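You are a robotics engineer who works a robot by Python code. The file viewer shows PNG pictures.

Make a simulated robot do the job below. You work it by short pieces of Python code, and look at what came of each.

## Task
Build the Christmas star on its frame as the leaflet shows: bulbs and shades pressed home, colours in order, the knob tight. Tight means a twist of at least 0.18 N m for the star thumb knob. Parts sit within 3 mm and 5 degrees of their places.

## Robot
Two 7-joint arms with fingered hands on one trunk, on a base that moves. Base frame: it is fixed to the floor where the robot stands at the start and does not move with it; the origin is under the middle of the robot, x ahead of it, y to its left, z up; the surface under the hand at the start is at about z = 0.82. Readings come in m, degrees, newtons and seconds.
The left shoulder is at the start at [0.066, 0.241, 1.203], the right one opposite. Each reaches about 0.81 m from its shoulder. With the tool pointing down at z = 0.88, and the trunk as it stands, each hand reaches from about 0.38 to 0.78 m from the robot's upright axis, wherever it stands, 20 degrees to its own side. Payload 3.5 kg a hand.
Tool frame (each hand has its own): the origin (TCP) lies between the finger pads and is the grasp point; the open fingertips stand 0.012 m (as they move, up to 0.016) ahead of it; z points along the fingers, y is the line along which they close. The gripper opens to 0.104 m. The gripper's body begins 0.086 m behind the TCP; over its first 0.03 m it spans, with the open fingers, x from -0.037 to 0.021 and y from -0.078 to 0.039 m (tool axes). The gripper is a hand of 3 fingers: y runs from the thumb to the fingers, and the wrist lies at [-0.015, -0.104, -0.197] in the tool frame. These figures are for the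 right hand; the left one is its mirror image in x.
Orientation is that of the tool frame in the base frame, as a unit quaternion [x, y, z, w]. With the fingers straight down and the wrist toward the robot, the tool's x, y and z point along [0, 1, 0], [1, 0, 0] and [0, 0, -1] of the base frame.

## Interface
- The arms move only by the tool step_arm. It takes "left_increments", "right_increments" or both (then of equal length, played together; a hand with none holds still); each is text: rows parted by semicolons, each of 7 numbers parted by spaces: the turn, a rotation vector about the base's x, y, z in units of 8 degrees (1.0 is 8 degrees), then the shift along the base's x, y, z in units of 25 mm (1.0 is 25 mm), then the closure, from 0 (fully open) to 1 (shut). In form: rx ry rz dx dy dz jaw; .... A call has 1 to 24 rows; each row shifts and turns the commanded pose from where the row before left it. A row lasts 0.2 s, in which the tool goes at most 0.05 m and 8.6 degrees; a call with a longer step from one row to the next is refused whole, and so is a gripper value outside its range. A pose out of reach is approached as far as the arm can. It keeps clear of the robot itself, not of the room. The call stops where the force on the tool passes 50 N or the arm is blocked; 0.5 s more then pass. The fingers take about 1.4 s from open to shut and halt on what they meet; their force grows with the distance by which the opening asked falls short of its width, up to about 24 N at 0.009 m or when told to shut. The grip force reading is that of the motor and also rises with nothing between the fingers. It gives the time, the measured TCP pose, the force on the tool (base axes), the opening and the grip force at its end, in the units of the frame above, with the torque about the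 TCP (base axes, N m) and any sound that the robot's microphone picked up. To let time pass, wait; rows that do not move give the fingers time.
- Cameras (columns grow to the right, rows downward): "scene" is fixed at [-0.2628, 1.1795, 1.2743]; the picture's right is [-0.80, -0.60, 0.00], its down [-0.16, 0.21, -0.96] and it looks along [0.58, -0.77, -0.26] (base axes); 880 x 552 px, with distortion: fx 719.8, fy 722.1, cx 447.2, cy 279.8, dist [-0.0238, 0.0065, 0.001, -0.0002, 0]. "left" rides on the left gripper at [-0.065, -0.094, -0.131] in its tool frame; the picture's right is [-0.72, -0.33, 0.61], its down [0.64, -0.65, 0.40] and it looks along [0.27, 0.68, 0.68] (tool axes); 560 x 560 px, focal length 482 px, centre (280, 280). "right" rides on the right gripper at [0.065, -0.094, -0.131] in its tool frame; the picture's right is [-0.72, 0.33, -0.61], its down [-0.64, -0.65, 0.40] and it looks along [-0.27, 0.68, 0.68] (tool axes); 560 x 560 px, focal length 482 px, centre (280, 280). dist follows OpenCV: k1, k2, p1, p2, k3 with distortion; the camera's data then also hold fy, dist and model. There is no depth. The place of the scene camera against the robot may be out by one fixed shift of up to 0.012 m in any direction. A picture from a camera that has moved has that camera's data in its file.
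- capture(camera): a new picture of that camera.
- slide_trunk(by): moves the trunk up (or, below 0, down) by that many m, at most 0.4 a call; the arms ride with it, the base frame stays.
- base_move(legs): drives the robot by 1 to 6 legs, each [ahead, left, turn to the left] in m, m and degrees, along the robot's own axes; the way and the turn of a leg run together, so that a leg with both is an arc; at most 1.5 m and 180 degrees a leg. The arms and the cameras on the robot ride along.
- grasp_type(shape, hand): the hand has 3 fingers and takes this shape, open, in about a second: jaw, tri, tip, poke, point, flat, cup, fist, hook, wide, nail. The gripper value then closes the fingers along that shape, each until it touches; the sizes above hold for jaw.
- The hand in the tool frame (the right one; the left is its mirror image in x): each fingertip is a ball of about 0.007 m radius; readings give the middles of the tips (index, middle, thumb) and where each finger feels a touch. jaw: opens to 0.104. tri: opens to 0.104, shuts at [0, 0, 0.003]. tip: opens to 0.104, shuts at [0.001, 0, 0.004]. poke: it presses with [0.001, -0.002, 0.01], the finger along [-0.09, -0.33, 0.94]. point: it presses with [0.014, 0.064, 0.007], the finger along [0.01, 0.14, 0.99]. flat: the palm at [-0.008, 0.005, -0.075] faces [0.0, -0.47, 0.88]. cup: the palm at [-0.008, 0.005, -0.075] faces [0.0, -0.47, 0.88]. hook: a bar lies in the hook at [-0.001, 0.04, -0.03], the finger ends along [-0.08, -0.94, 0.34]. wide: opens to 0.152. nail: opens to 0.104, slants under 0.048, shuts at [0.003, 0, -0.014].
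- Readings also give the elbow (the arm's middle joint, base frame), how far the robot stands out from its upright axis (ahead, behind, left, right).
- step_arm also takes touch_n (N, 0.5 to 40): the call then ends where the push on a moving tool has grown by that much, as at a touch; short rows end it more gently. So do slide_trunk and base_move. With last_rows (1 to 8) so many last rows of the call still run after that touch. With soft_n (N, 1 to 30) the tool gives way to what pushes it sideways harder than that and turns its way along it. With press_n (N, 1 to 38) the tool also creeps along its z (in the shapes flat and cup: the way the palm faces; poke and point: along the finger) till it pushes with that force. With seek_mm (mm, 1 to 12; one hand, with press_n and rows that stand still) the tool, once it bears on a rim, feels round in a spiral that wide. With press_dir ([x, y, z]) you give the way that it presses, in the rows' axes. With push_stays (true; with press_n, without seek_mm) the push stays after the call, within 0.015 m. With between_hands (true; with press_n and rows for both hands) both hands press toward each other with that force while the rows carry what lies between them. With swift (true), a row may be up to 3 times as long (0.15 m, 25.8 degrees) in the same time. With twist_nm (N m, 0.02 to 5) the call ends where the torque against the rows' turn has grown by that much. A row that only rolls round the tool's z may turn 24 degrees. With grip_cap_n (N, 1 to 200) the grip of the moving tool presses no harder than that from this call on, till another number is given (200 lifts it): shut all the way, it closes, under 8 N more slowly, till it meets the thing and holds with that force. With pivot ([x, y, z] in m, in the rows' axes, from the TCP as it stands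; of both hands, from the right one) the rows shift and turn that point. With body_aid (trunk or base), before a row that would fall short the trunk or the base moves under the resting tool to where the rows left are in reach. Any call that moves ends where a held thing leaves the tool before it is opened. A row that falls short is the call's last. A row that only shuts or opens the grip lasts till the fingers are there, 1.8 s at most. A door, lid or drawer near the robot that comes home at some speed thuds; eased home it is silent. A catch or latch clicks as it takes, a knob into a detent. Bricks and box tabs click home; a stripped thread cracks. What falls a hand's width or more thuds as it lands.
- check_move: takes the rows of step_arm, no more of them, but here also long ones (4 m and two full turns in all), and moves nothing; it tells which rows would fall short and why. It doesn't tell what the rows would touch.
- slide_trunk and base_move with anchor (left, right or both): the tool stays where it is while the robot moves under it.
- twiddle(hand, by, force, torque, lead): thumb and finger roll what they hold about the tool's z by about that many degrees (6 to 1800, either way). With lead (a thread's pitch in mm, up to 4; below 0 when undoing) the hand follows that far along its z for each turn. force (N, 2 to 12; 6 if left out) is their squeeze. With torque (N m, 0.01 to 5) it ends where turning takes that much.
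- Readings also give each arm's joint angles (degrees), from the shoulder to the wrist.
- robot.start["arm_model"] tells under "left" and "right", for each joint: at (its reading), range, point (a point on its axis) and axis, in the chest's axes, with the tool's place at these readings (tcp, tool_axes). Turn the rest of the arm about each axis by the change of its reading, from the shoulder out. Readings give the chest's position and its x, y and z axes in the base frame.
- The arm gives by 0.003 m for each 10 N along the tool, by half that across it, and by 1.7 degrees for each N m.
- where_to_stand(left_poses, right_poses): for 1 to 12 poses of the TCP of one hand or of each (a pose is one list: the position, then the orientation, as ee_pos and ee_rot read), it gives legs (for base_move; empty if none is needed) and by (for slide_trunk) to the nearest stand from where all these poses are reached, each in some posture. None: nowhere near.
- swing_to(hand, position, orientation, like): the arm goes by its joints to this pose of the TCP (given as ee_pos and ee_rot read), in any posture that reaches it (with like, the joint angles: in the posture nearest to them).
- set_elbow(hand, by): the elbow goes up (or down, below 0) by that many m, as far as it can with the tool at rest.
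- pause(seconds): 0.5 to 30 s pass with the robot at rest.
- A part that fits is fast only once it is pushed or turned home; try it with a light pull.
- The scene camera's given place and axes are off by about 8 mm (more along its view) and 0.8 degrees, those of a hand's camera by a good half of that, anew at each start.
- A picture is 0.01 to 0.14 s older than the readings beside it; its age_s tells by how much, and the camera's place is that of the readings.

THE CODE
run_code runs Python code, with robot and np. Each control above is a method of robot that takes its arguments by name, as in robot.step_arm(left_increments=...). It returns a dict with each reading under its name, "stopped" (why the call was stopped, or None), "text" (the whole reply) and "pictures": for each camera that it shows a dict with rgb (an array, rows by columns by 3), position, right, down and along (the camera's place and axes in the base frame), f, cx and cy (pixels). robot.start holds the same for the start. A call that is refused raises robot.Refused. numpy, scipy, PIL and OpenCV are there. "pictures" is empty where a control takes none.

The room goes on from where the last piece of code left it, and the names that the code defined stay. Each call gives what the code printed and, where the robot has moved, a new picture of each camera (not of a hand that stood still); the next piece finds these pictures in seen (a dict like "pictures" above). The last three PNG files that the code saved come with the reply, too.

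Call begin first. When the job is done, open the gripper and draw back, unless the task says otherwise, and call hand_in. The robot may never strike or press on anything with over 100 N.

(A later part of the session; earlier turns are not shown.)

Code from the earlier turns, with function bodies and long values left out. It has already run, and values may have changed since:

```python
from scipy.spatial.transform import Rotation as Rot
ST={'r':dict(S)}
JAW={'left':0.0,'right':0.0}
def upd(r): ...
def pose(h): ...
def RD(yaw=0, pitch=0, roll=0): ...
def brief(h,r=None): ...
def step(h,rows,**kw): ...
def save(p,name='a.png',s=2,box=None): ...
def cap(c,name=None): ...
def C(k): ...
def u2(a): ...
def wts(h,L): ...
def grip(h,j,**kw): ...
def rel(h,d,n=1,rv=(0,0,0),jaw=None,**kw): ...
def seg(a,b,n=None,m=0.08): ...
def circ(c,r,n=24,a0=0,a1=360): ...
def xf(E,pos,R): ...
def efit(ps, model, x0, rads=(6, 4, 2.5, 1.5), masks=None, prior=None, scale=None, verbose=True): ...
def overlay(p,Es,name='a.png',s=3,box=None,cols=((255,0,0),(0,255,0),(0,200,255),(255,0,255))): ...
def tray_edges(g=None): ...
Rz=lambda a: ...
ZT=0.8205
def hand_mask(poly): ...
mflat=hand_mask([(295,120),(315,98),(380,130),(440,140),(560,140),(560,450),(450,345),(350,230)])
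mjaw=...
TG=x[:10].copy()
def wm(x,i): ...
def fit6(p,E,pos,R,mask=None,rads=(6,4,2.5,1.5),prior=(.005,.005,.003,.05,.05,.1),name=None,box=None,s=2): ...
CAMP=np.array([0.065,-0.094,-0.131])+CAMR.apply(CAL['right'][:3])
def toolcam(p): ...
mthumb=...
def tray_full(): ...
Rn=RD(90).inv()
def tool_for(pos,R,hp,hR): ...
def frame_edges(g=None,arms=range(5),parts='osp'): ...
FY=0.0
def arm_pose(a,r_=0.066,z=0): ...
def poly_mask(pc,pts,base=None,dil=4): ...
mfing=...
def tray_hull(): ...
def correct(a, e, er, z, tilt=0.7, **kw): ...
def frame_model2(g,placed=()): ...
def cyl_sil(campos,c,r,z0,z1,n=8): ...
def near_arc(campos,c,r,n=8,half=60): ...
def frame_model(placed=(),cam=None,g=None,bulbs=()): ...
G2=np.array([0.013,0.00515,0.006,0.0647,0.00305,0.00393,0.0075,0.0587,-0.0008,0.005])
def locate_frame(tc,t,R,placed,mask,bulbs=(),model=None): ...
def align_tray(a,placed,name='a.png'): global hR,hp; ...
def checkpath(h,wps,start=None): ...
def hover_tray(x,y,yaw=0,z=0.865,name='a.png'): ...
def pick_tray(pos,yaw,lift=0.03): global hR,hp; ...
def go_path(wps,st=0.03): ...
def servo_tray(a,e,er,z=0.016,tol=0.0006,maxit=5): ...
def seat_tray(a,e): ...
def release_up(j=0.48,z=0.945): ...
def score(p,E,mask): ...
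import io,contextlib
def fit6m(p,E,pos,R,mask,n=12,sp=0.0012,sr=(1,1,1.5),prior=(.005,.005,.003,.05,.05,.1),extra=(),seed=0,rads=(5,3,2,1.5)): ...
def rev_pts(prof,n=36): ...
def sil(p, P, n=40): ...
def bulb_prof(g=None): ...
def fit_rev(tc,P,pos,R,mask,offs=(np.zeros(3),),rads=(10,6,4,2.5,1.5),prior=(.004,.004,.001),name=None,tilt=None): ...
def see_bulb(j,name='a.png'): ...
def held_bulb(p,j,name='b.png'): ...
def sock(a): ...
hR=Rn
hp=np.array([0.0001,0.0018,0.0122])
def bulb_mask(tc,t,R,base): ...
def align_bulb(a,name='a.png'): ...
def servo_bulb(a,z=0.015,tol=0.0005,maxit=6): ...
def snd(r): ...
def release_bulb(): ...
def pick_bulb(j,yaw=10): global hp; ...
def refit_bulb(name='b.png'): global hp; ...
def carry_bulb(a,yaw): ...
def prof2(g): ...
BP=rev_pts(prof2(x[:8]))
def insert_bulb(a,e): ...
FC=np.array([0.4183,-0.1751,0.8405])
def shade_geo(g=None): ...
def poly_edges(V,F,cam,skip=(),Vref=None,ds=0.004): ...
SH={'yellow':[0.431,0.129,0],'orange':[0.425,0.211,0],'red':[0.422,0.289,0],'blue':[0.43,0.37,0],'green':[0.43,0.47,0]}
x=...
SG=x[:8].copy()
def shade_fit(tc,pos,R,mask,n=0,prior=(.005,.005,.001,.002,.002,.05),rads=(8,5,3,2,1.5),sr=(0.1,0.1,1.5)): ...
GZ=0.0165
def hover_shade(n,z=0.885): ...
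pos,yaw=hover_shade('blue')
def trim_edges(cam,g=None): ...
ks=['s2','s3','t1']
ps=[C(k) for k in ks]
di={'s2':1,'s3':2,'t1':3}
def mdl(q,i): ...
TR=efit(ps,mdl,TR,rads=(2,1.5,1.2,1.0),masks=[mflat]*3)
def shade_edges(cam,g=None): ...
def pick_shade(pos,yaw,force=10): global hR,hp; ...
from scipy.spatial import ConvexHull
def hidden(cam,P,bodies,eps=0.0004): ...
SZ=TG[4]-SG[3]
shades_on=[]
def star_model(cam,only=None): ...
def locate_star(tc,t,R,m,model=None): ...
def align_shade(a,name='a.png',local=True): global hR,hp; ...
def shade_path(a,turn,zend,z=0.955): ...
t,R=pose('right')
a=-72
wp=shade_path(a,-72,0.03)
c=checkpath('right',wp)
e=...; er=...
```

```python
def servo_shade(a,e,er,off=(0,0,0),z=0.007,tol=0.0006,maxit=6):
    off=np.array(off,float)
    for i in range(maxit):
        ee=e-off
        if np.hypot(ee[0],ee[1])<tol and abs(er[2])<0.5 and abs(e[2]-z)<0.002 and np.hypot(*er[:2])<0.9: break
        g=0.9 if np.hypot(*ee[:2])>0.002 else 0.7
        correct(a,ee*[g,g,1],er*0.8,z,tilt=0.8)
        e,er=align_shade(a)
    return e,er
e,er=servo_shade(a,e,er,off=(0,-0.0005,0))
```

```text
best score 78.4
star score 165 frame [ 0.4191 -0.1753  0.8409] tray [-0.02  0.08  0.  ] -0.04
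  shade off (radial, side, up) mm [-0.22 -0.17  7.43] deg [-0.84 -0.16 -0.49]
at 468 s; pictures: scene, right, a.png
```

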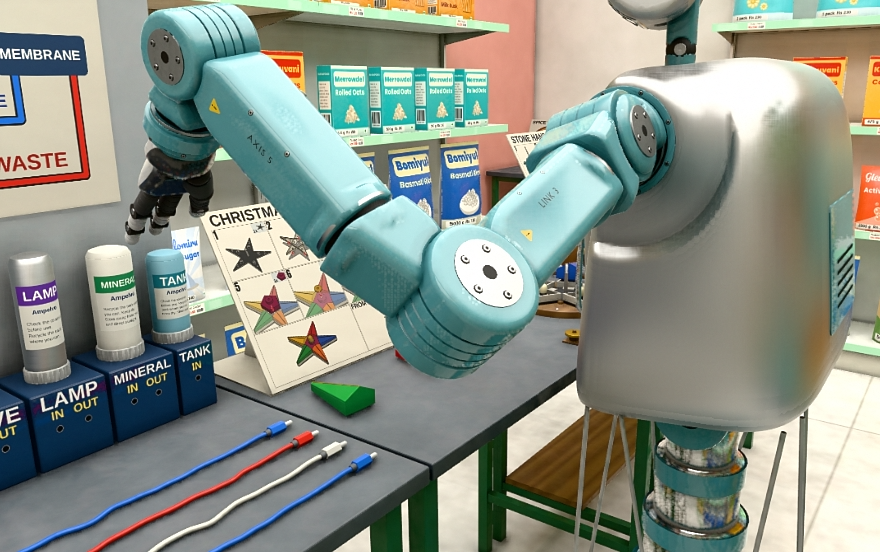

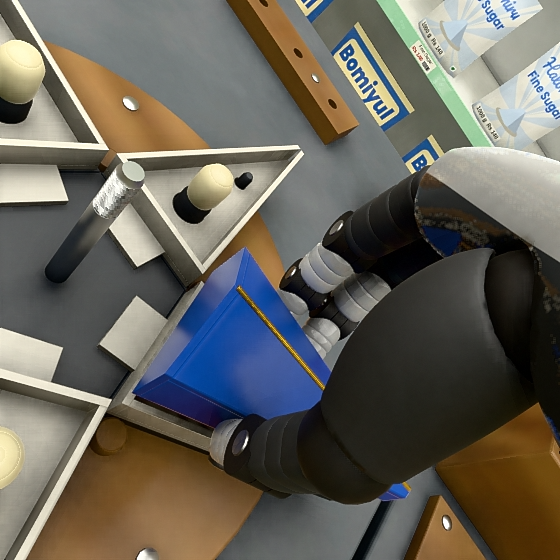

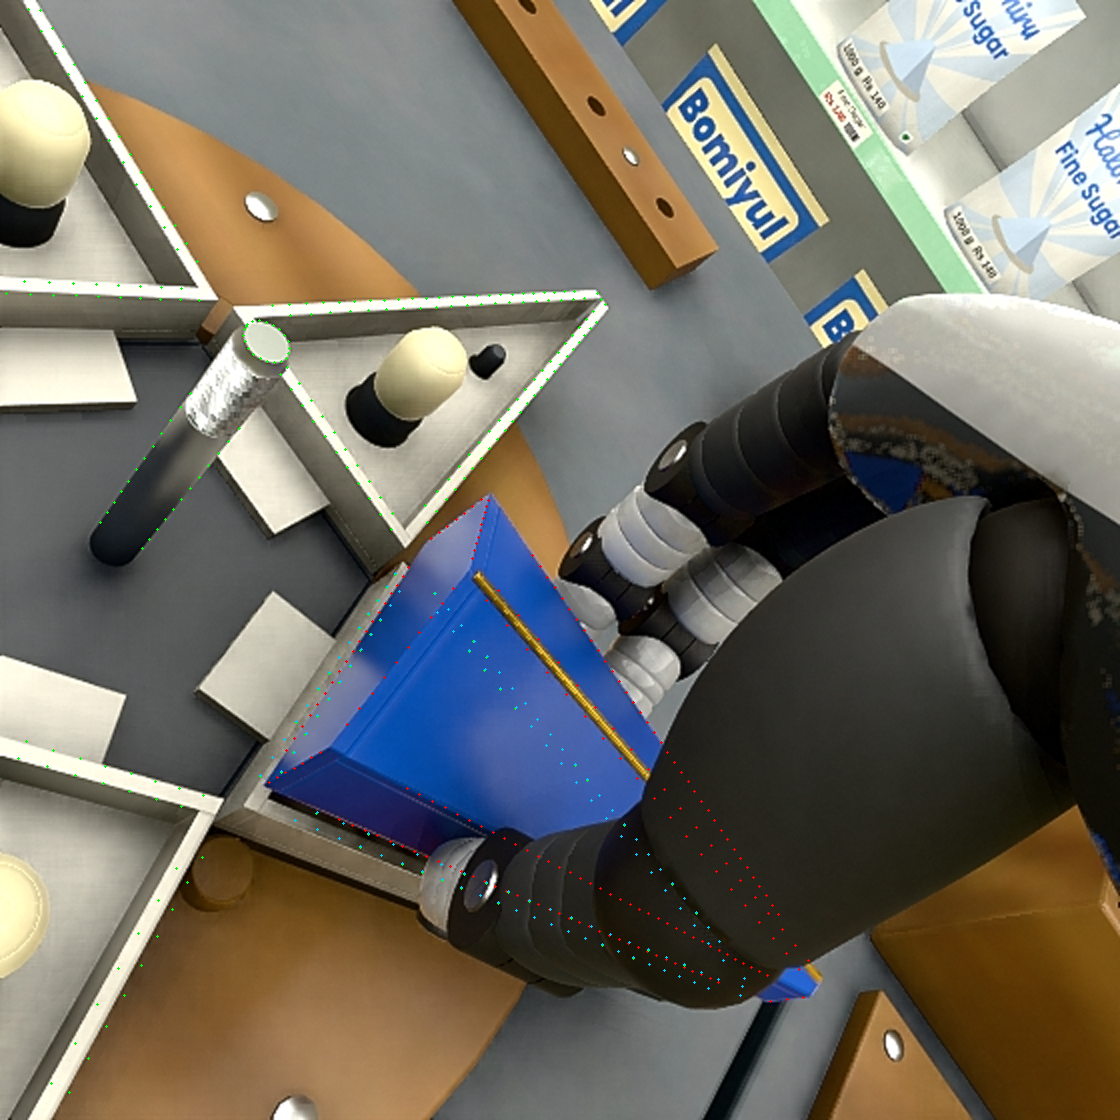

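```python
r=rel('right',[0,0,-e[2]-0.003],n=10,rv=-Rz(a).apply(er*0.6),touch_n=3); brief('right'); print(snd(r))
e,er=align_shade(a); print(ST['r']['right_mean force'],ST['r'].get('right_touch'))
save(cap('right'),'b.png',4,(80,230,330,470))
```

```text
right t 470.9 pos [ 0.4448 -0.2453  0.8665] yaw 18.0 z [ 0.002 -0.011 -1.   ] F [-0.1, -0.3, 1.6] M [-0.03, -0.04, 0.0] gap 0.0346 gf 10.4 stopped stopped in row 10 (right hand): the force on the tool changed by as much as was asked; the commanded pose now lies on the row's line, as far along as the tool got
['heard: snap']
best score 83.9
star score 158 frame [ 0.419  -0.1742  0.8407] tray [0. 0. 0.] 0.0
  shade off (radial, side, up) mm [ 0.06  0.47 -0.64] deg [0.1  0.07 0.81]
[0.16, 0.03, 1.03] [[0.0071, 0.0195, 0.0044], [-0.0089, 0.016, 0.0034], [0.0012, -0.0228, 0.0031]]
at 471 s; pictures: scene, right, a.png, b.png
```

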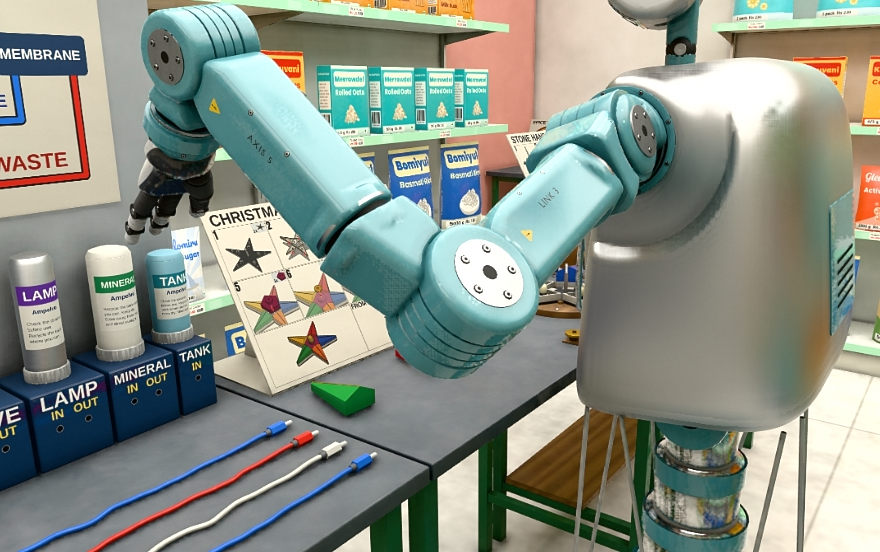

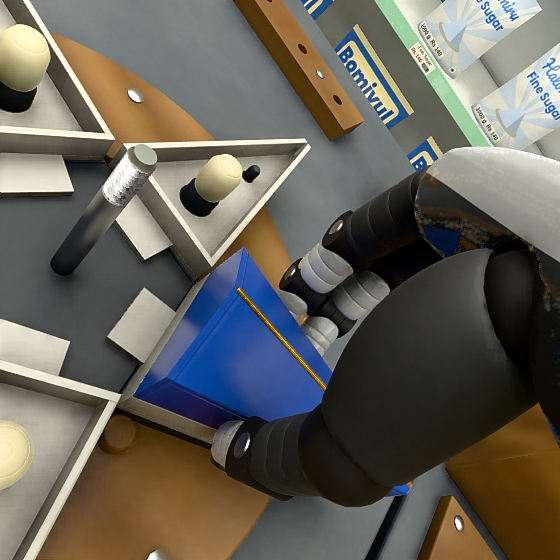

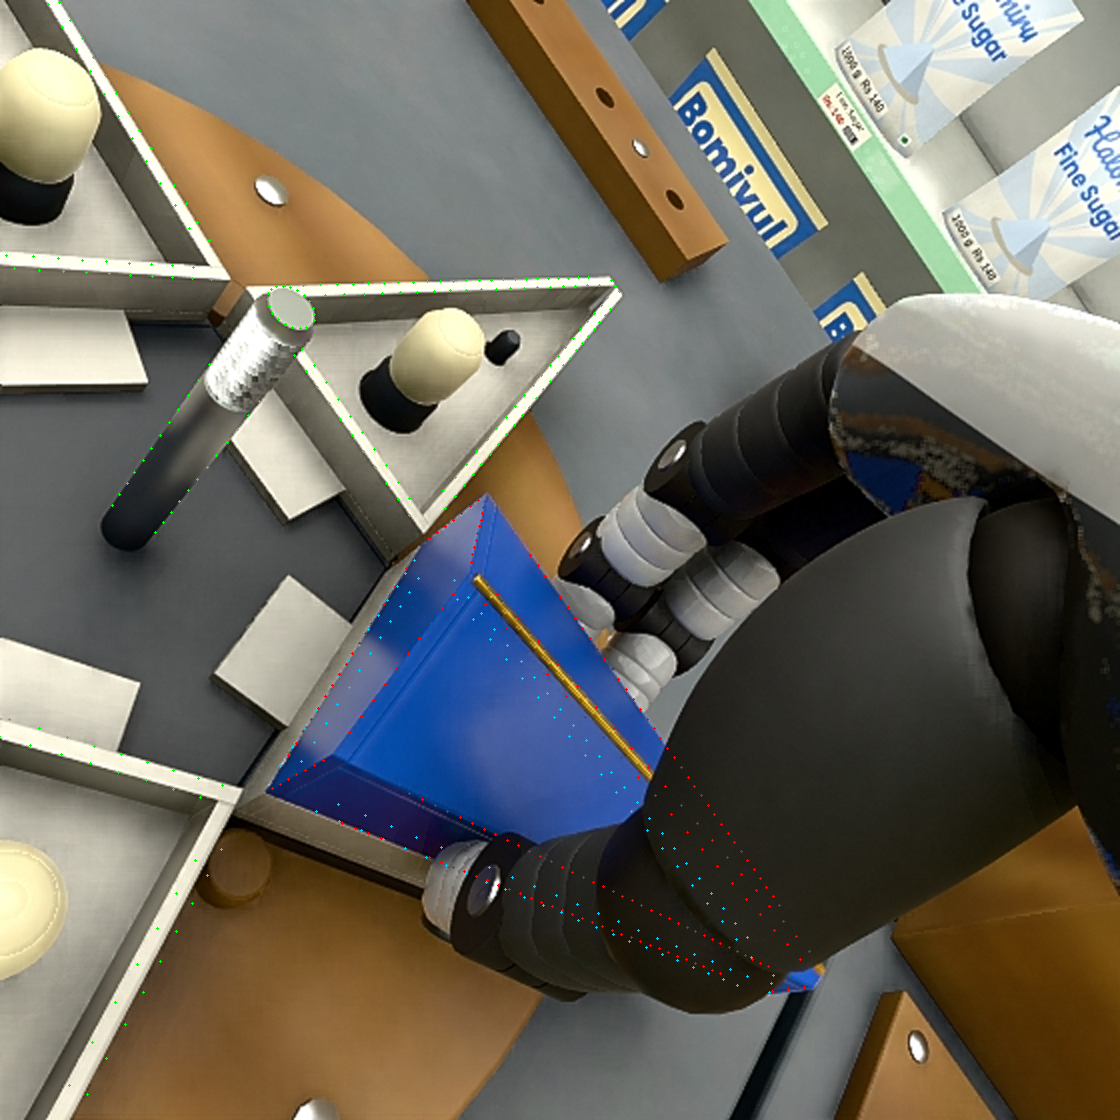

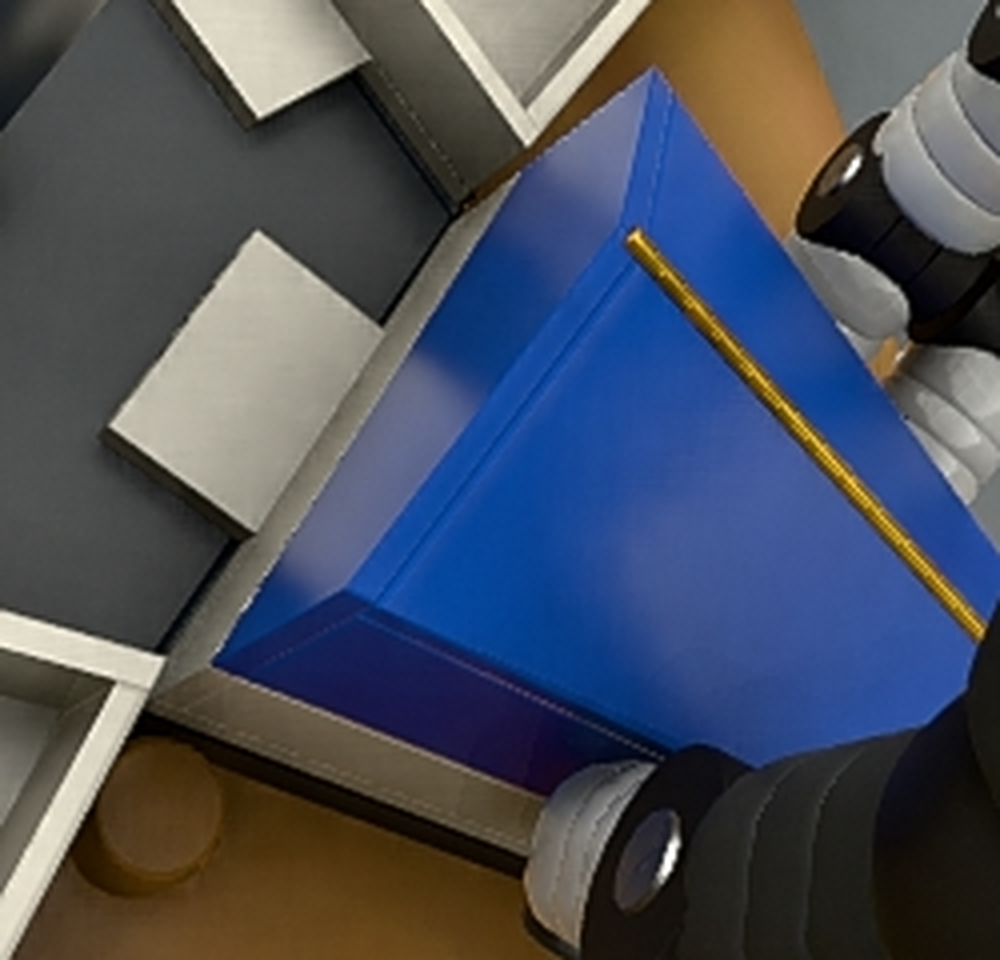

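```python
def finish_shade(a):
    r=rel('right',[0,0,-0.006],n=8,touch_n=7); brief('right'); print(snd(r))
    r=grip('right',0.48); print(snd(r)); r=rel('right',[0,0,0.035],n=5); print(snd(r)); t,R=pose('right'); rel('right',[0,0,0.955-t[2]],n=3)
    shades_on.append(a)
finish_shade(a)
go_path([([0.42,-0.02,0.955],RD(90))])
pos,yaw=hover_shade('orange')
```

```text
right t 473.3 pos [ 0.4452 -0.2455  0.865 ] yaw 18.0 z [ 0.002 -0.011 -1.   ] F [-0.3, -1.0, 1.0] M [0.02, -0.01, 0.01] gap 0.0352 gf 9.9 stopped stopped in row 7 (right hand): the force on the tool changed by as much as was asked; the commanded pose now lies on the row's line, as far along as the tool got
[]
[]
[]
right t 479.7 pos [ 0.4184 -0.0199  0.9591] yaw 90.5 z [ 0.  0. -1.] F [0.1, 0.4, -0.9] M [-0.04, 0.0, 0.02] gap 0.0543 gf 0.2 stopped None
[63.6, 64.0, -57.6, 108.5, 106.1, -72.5, -53.4] [0.2047, -0.2813, 1.1361]
[8, 16, 24] every row is in reach
right t 482.5 pos [0.4344 0.2102 0.887 ] yaw 90.9 z [ 0.006  0.002 -1.   ] F [-0.2, -0.5, -0.2] M [-0.01, 0.01, 0.05] gap 0.0591 gf 0.0 stopped None
[65.7, 27.4, -71.8, 98.1, 79.9, -62.6, -29.4] [0.3107, -0.1359, 1.0682]
best score 122.3
orange [0.4222 0.211  0.8211] [-0.1702 -0.0955  0.4078]
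at 483 s; pictures: scene, right, a.png
```

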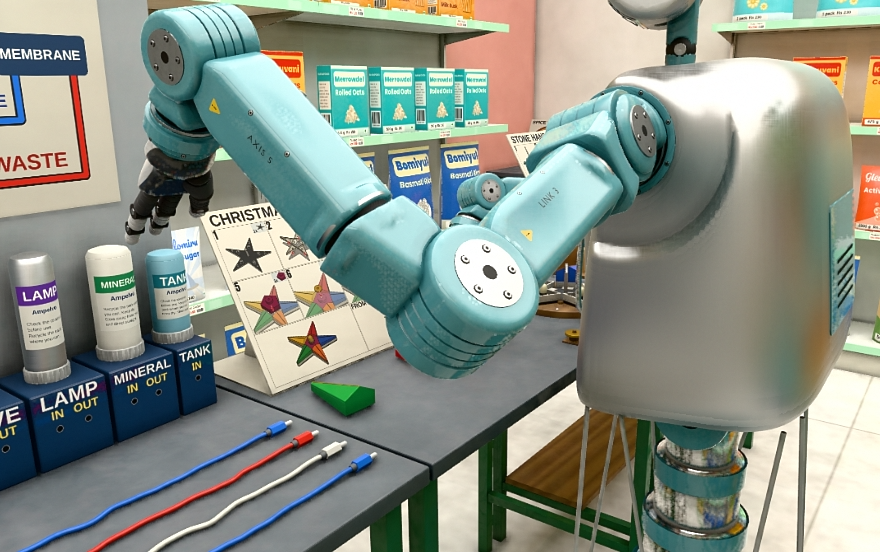

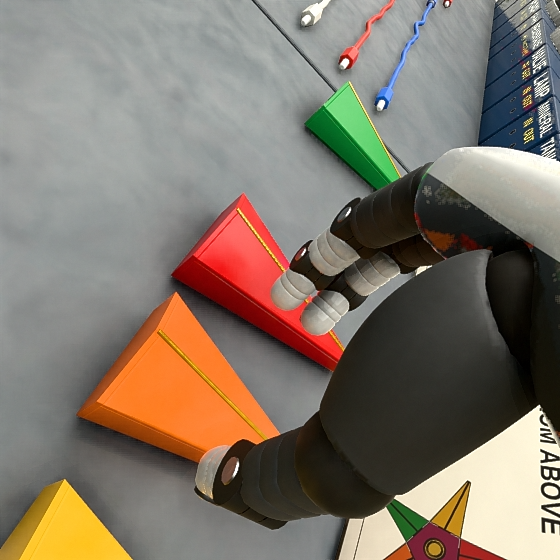

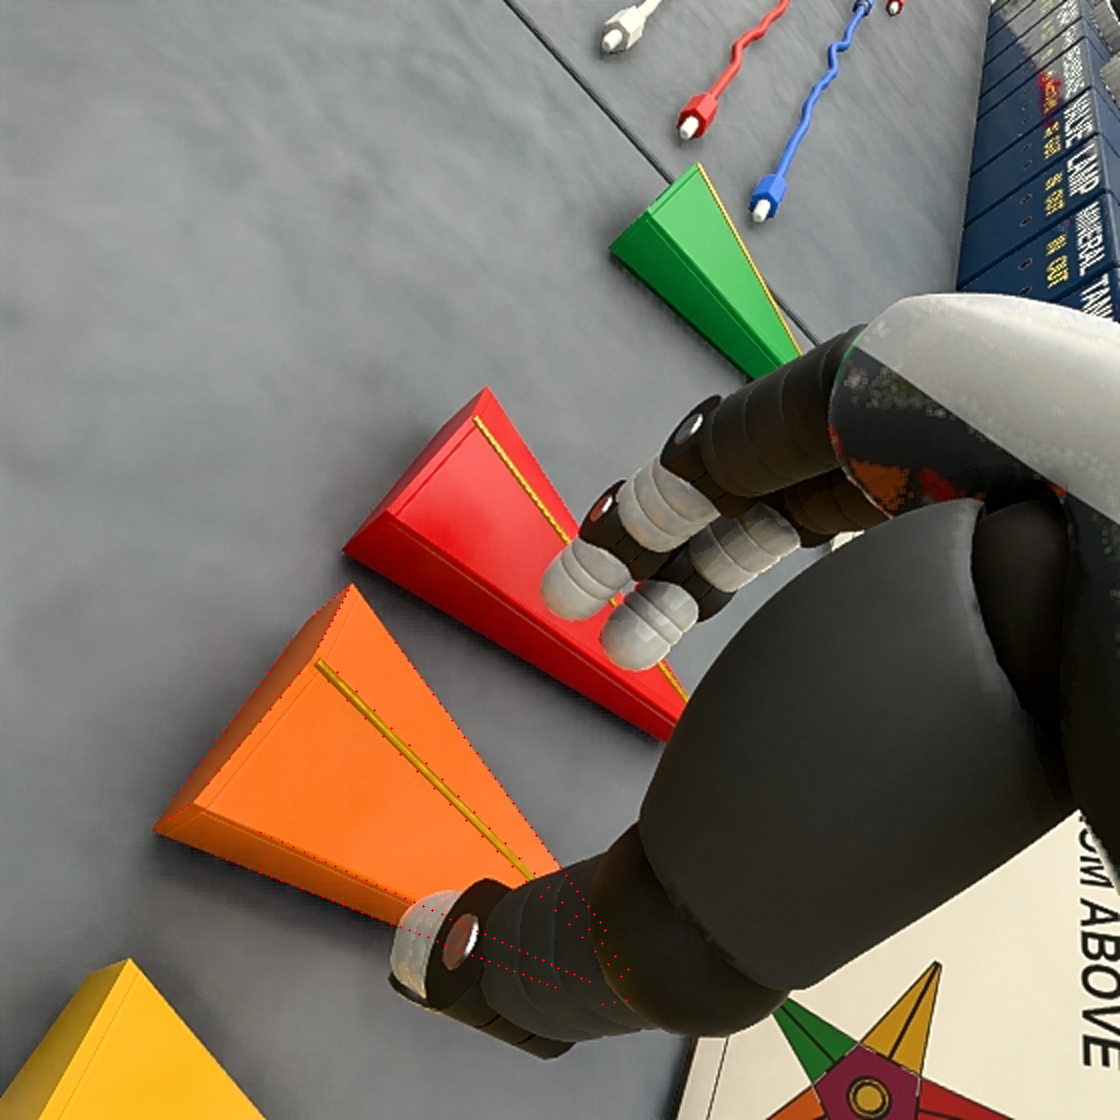

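```python
grip('right',0.46)
def carry_shade(a,turn):
    t,R=pose('right')
    go_path([([t[0]-0.01,t[1],0.955],R),([0.42,-0.02,0.955],RD(90))])
    wp=shade_path(a,turn,0.03); c=checkpath('right',wp); print(c)
    if 'every row' not in c: return None,None
    go_path(wp); return align_shade(a)
ok=pick_shade(pos,yaw)
if ok:
    a=-144; e,er=carry_shade(a,-144)
```

```text
right t 486.9 pos [0.4341 0.2121 0.8367] yaw 90.6 z [-0.     0.004 -1.   ] F [-0.7, 0.2, 0.7] M [-0.01, 0.01, -0.03] gap 0.0558 gf 0.0 stopped None
right t 490.4 pos [0.4328 0.2094 0.8767] yaw 90.6 z [-0.     0.004 -1.   ] F [-1.0, 0.3, 0.2] M [0.03, -0.03, -0.03] gap 0.0335 gf 10.3 stopped None
[[0.007, 0.0198, 0.0037], [-0.0097, 0.0157, 0.0041], [0.0018, -0.0215, 0.003]]
best score 84.8
in hand [ 0.0119 -0.0013  0.0173] [-0.4609  0.3562  0.6444]
right t 493.5 pos [ 0.4186 -0.0191  0.9543] yaw 90.1 z [-0.002  0.004 -1.   ] F [0.2, -0.1, 0.8] M [-0.02, 0.02, -0.01] gap 0.0342 gf 9.8 stopped None
[62.8, 63.9, -57.4, 108.7, 105.9, -71.9, -53.1] [0.2034, -0.2825, 1.1309]
[8, 16, 24] every row is in reach
right t 499.6 pos [ 0.3568 -0.2208  0.9001] yaw -54.8 z [ 0.002 -0.012 -1.   ] F [0.3, -0.5, -0.5] M [0.0, 0.0, 0.0] gap 0.034 gf 9.3 stopped None
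[46.0, 89.6, -65.6, 135.5, 33.5, -84.2, 112.0] [0.0933, -0.3217, 1.1911]
best score 91.3
star score 193 frame [ 0.4189 -0.1738  0.8395] tray [ 0.45 -0.16  0.  ] 1.24
  shade off (radial, side, up) mm [-0.66 -0.31 33.31] deg [ 0.04 -0.1  -0.23]
at 500 s; pictures: scene, right, b.png, a.png
```

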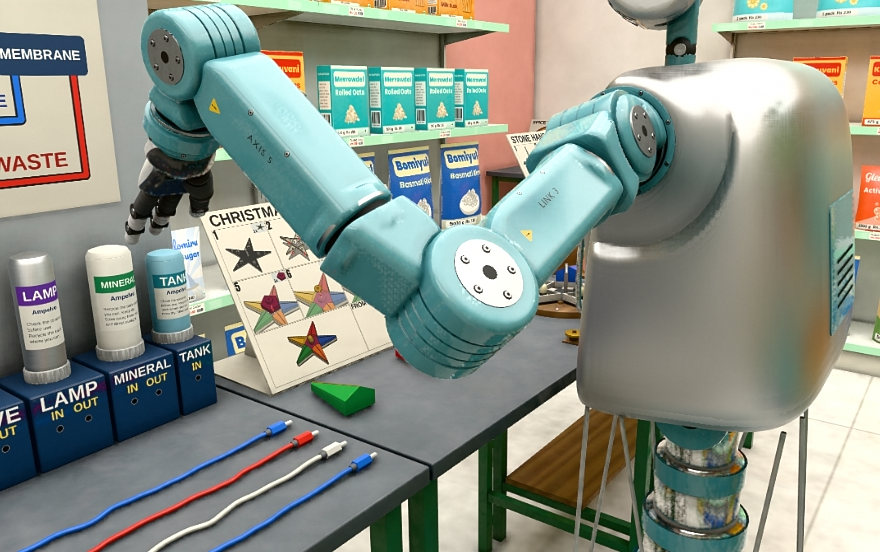

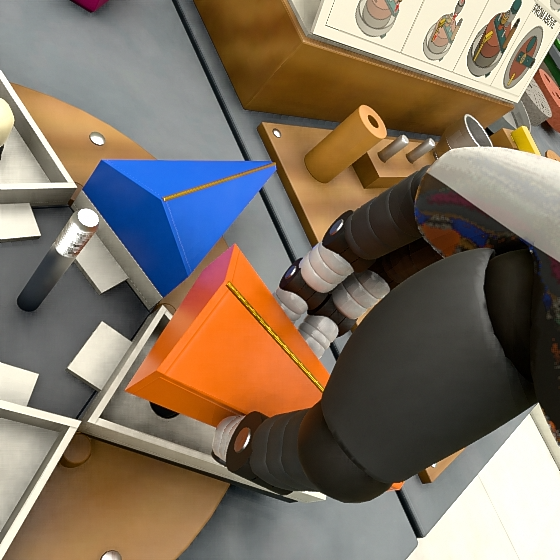

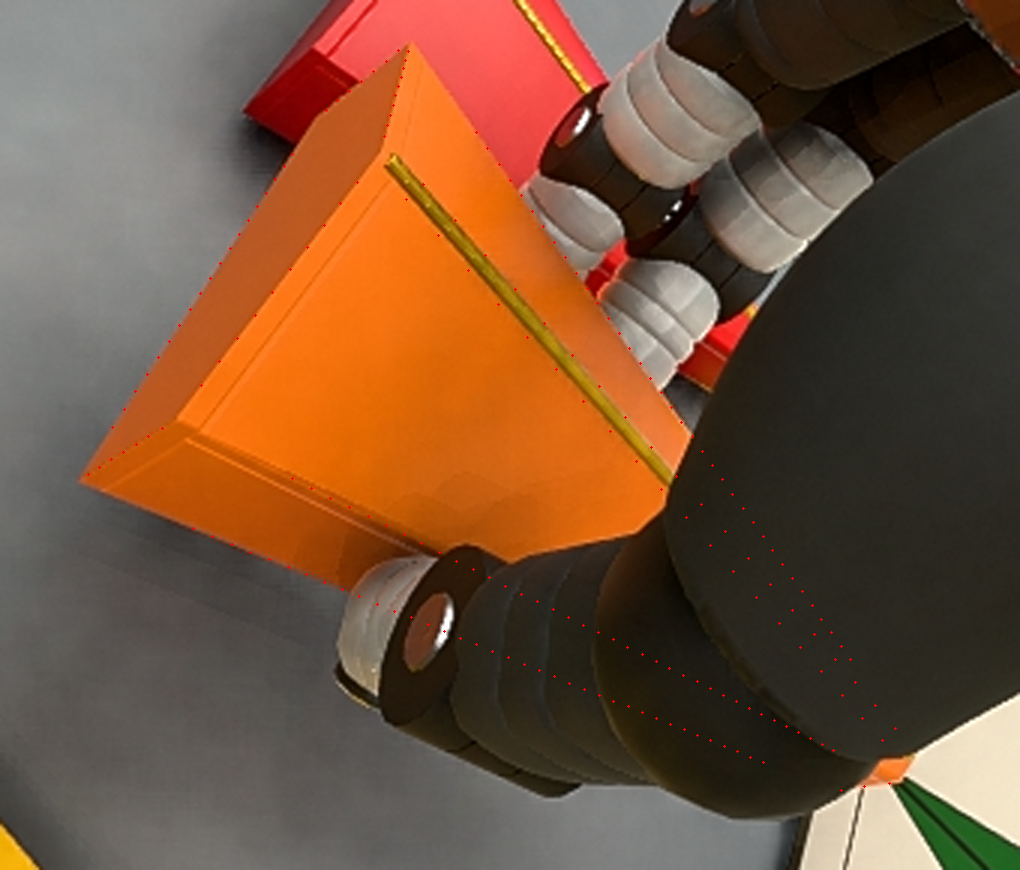

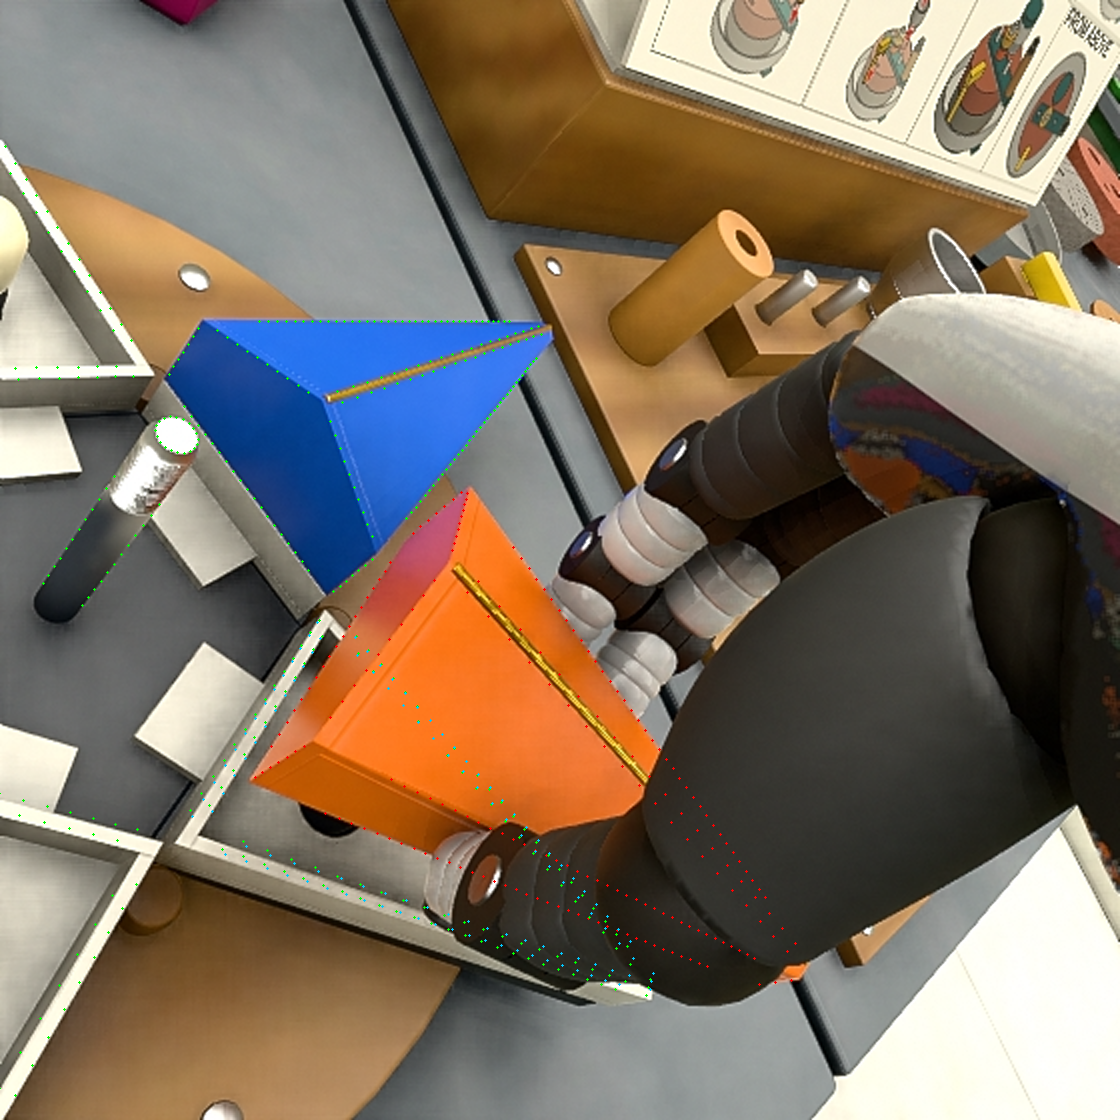

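```python
def servo_shade(a,e,er,off=(0,0,0),yoff=0,z=0.007,tol=0.0006,maxit=6):
    off=np.array(off,float)
    for i in range(maxit):
        ee=e-off; rr=er-[0,0,yoff]
        if np.hypot(ee[0],ee[1])<tol and abs(rr[2])<0.6 and abs(e[2]-z)<0.002 and np.hypot(*er[:2])<0.9: break
        g=0.9 if np.hypot(*ee[:2])>0.002 else 0.7
        zz=z if (np.hypot(*ee[:2])<0.0015 or e[2]<0.02) else 0.028
        r=correct(a,ee*[g,g,1],rr*0.8,zz,tilt=0.8,touch_n=2.5)
        if r['stopped']: print('touched',snd(r))
        e,er=align_shade(a)
    return e,er
def seat_shade(a,e,er,yoff=0):
    r=rel('right',[0,0,-e[2]-0.003],n=10,rv=-Rz(a).apply((er-[0,0,yoff])*0.6),touch_n=3); brief('right'); s1=snd(r); print(s1)
    e,er=align_shade(a); print(ST['r']['right_mean force'])
    save(cap('right'),'b.png',4,(80,230,330,470)); return e,er,s1
e,er=servo_shade(a,e,er,off=(0.0002,0,0),yoff=0.5)
if np.hypot(*e[:2])<0.001: e,er,s1=seat_shade(a,e,er,0.5)
```

```text
best score 86.5
star score 182 frame [ 0.4188 -0.175   0.841 ] tray [ 0.22 -0.37  0.  ] 0.41
  shade off (radial, side, up) mm [-0.74  0.61  6.6 ] deg [-0.19 -0.41  0.06]
best score 90.4
star score 188 frame [ 0.4181 -0.1743  0.8407] tray [ 0.29 -0.2   0.  ] 1.26
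  shade off (radial, side, up) mm [ 1.01 -0.72  5.66] deg [-0.05 -0.42  0.57]
best score 87.3
star score 185 frame [ 0.4184 -0.1742  0.8414] tray [ 0.13 -0.3   0.  ] 0.76
  shade off (radial, side, up) mm [-0.59 -0.62  8.28] deg [-0.11  0.18  0.53]
best score 89.2
star score 185 frame [ 0.4194 -0.1745  0.8401] tray [ 0.1  -0.27  0.  ] 0.84
  shade off (radial, side, up) mm [ 0.21 -0.16  5.74] deg [ 0.55 -0.94 -0.66]
best score 89.3
star score 188 frame [ 0.4196 -0.1742  0.8421] tray [ 0.26 -0.21  0.  ] 1.2
  shade off (radial, side, up) mm [1.11 0.25 7.03] deg [-0.07 -0.18  0.68]
best score 89.2
star score 193 frame [ 0.4201 -0.1747  0.8415] tray [-0.23 -1.    0.  ] -0.31
  shade off (radial, side, up) mm [ 1.43 -0.79  7.68] deg [-0.46 -0.11  1.4 ]
at 509 s; pictures: scene, right, a.png
```

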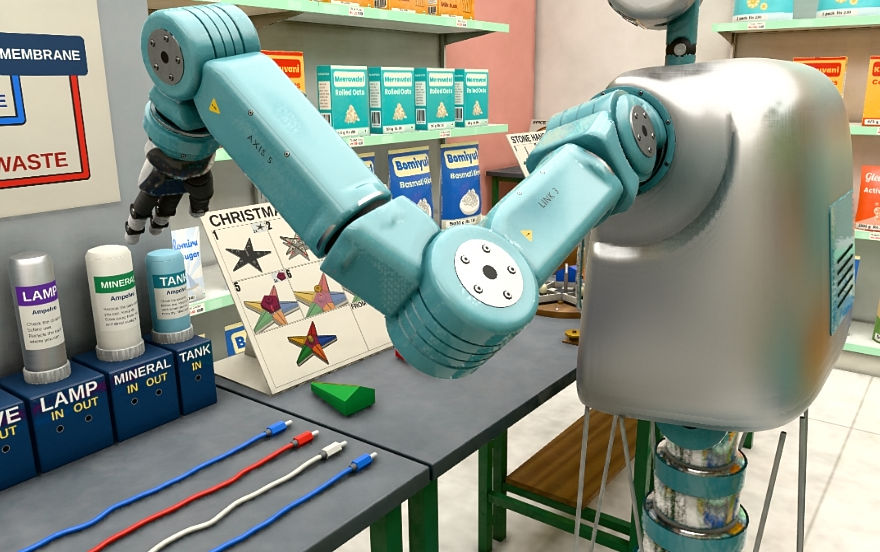

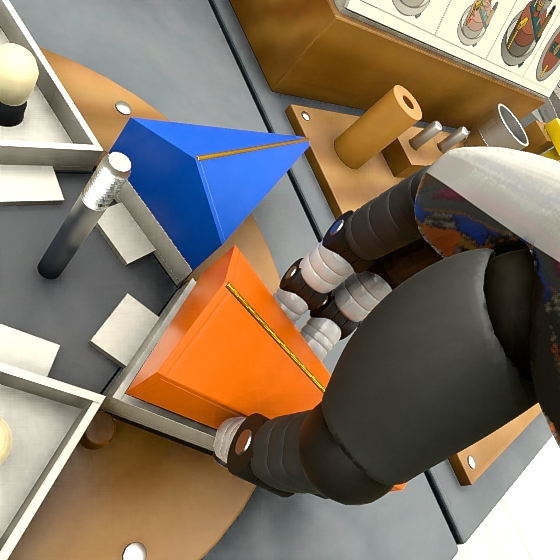

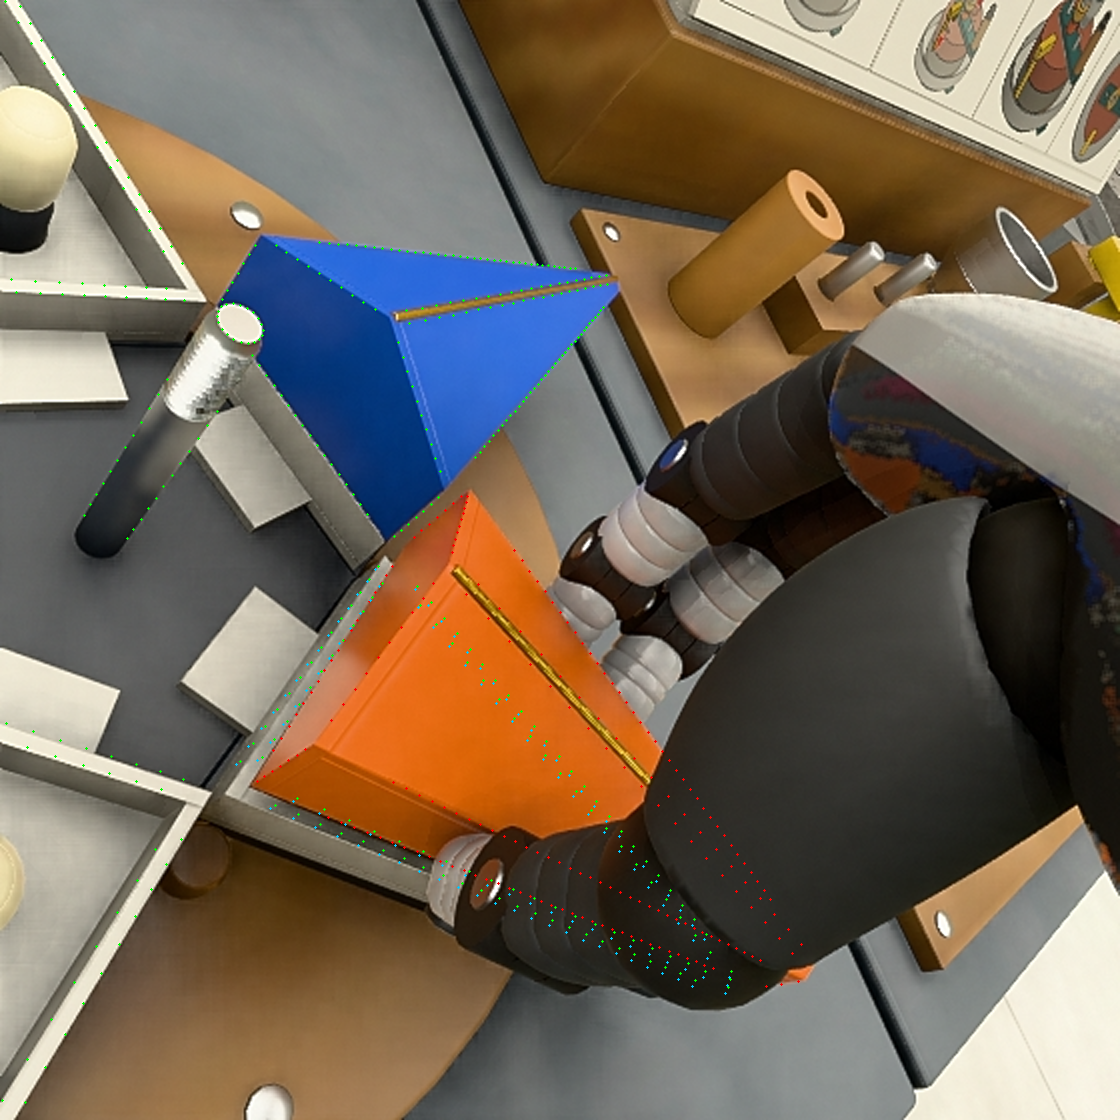

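```python
def seat_shade(a,e,er,off=(0,0,0),yoff=0,g=0.6):
    ee=e-np.array(off); rr=er-[0,0,yoff]
    t,R=pose('right'); piv=R.apply(hp); rv=-Rz(a).apply(rr*g); d=Rz(a).apply(-ee*[g,g,0])+piv-Rot.from_rotvec(rv,degrees=True).apply(piv)
    rows=[list(rv/8/2)+list((d+[0,0,-0.001])/0.025/2)+[JAW['right']]]*2+[[0,0,0,0,0,(-e[2]-0.002)/0.025/9,JAW['right']]]*9
    r=step('right',rows,touch_n=3); brief('right'); s1=snd(r); print(s1)
    e,er=align_shade(a); print(ST['r']['right_mean force'])
    save(cap('right'),'b.png',4,(80,230,330,470)); return e,er,s1
e,er,s1=seat_shade(a,e,er,off=(0.0002,-0.0002,0),yoff=0.5,g=0.7)
```

```text
right t 511.1 pos [ 0.3586 -0.2209  0.8683] yaw -53.6 z [ 0.019 -0.006 -1.   ] F [0.0, -1.2, 0.8] M [0.0, 0.0, -0.02] gap 0.035 gf 9.6 stopped stopped in row 10 (right hand): the force on the tool changed by as much as was asked; the commanded pose now lies on the row's line, as far along as the tool got
['heard: snap']
best score 82.9
star score 182 frame [ 0.4202 -0.1739  0.841 ] tray [0. 0. 0.] 0.0
  shade off (radial, side, up) mm [-0.24 -0.11 -0.3 ] deg [-0.11 -0.19  1.1 ]
[0.11, -0.46, 1.08]
at 512 s; pictures: scene, right, a.png, b.png
```

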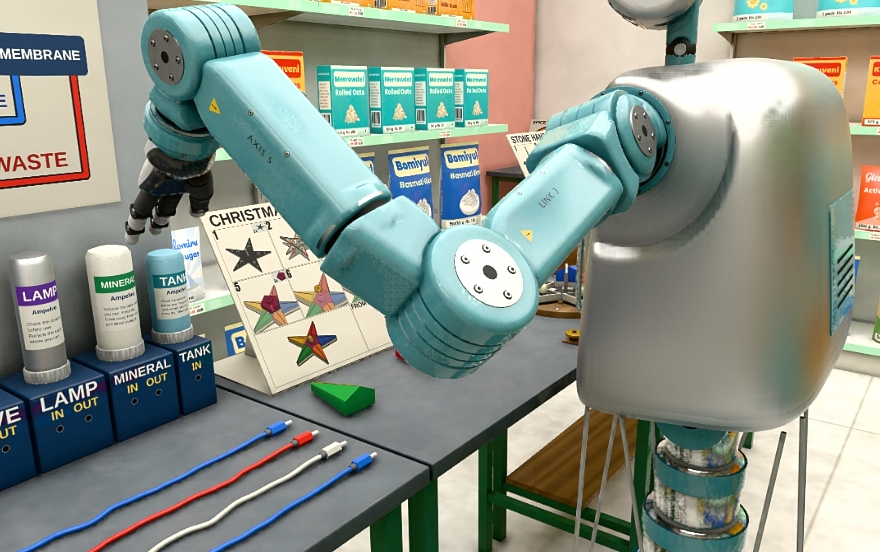

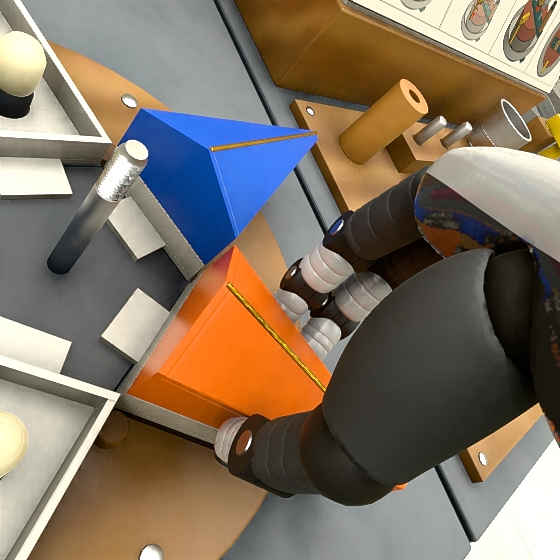

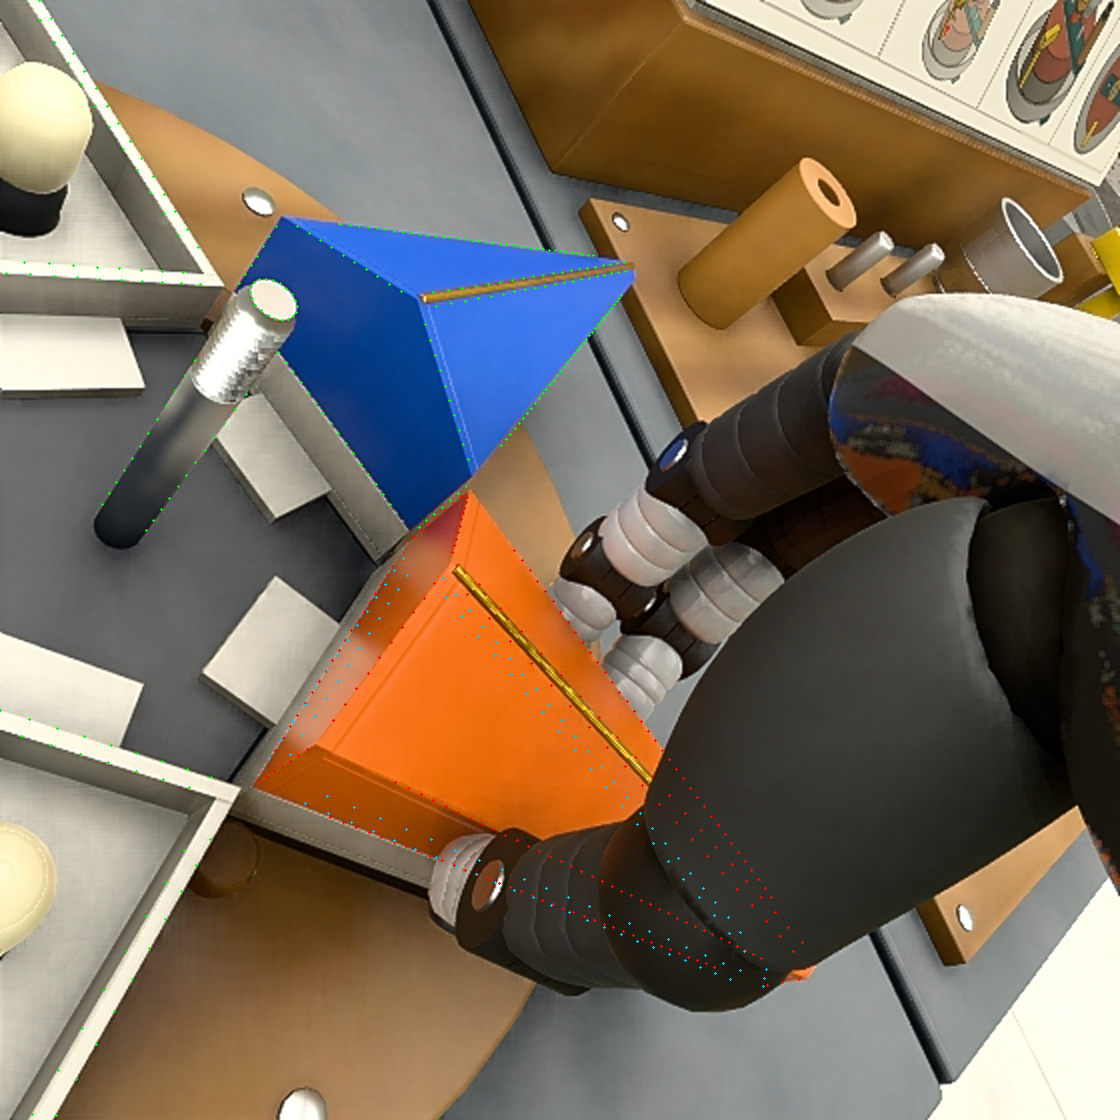

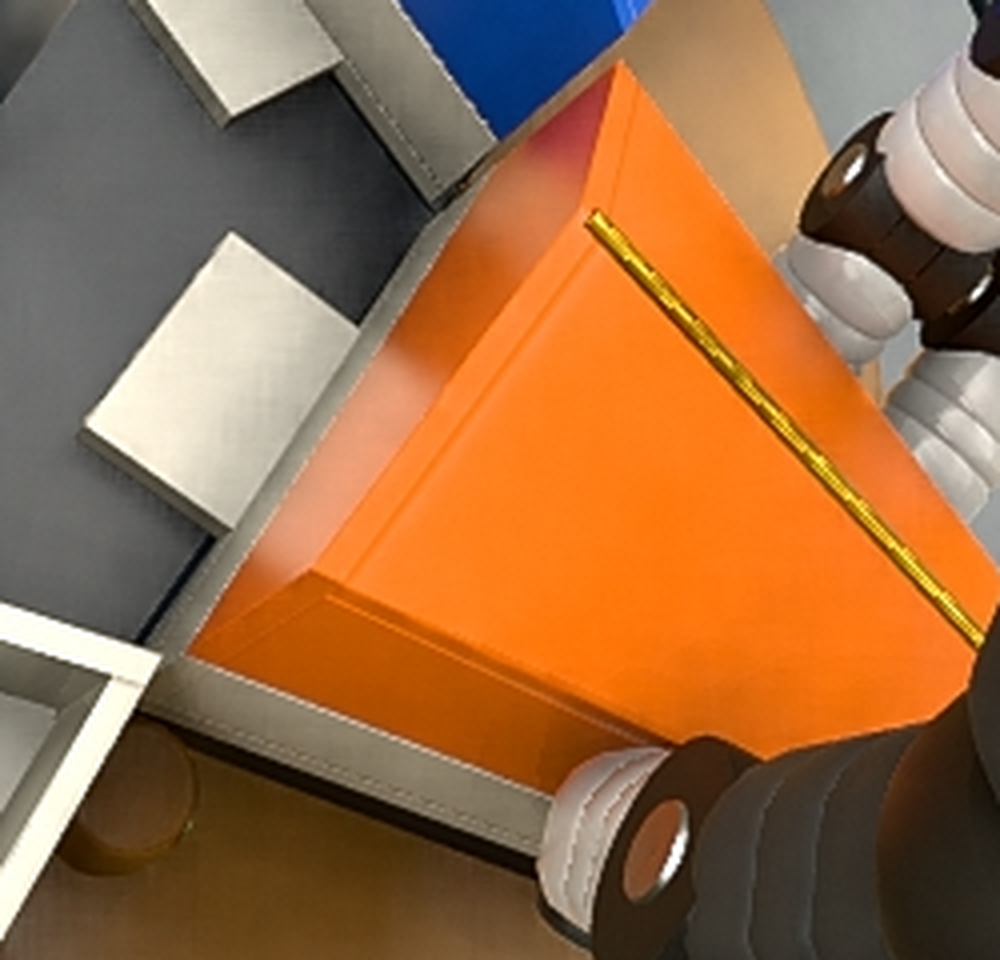

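```python
finish_shade(a)
t,R=pose('right')
go_path([((t+[0.42,-0.02,0.955])/2,Rz(72)*R),([0.42,-0.02,0.955],RD(90)),([0.43,0.40,0.95],RD(88))])
pos,yaw=hover_shade('green')
```

```text
right t 513.7 pos [ 0.3588 -0.2212  0.8679] yaw -53.6 z [ 0.019 -0.006 -1.   ] F [-0.9, -0.7, 2.1] M [0.01, 0.02, -0.04] gap 0.0355 gf 9.4 stopped stopped in row 8 (right hand): the force on the tool changed by as much as was asked; the commanded pose now lies on the row's line, as far along as the tool got
[]
[]
[]
right t 526.4 pos [0.4318 0.3974 0.9513] yaw 88.2 z [ 0.002 -0.01  -1.   ] F [-0.3, 0.0, 0.8] M [-0.01, 0.01, -0.01] gap 0.0536 gf 0.1 stopped None
[77.3, -5.5, -75.1, 74.2, 74.4, -64.3, -14.0] [0.3464, 0.035, 1.1104]
[8, 16, 24] right hand would fall short: row 11, 14, 18, 20, 22 (row 11: joint 2 at its end (1 is at the shoulder); short by 0.006 m and 0.0 degrees; the last pose is in reach with the trunk moved by -0.1 m; with body_aid the robot looks for a place from which the rows are in reach)
right t 528.0 pos [0.4422 0.4787 0.916 ] yaw 86.4 z [ 0.002  0.006 -1.   ] F [-0.4, -0.4, 0.8] M [-0.03, -0.01, 0.04] gap 0.0588 gf 0.0 stopped None
[83.3, -23.4, -89.2, 44.5, 90.4, -50.3, -23.3] [0.3236, 0.1241, 1.1448]
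best score 116.1
green [0.4314 0.4792 0.8185] [-1.1889 -0.0169 -4.5072]
at 529 s; pictures: scene, right, a.png
```

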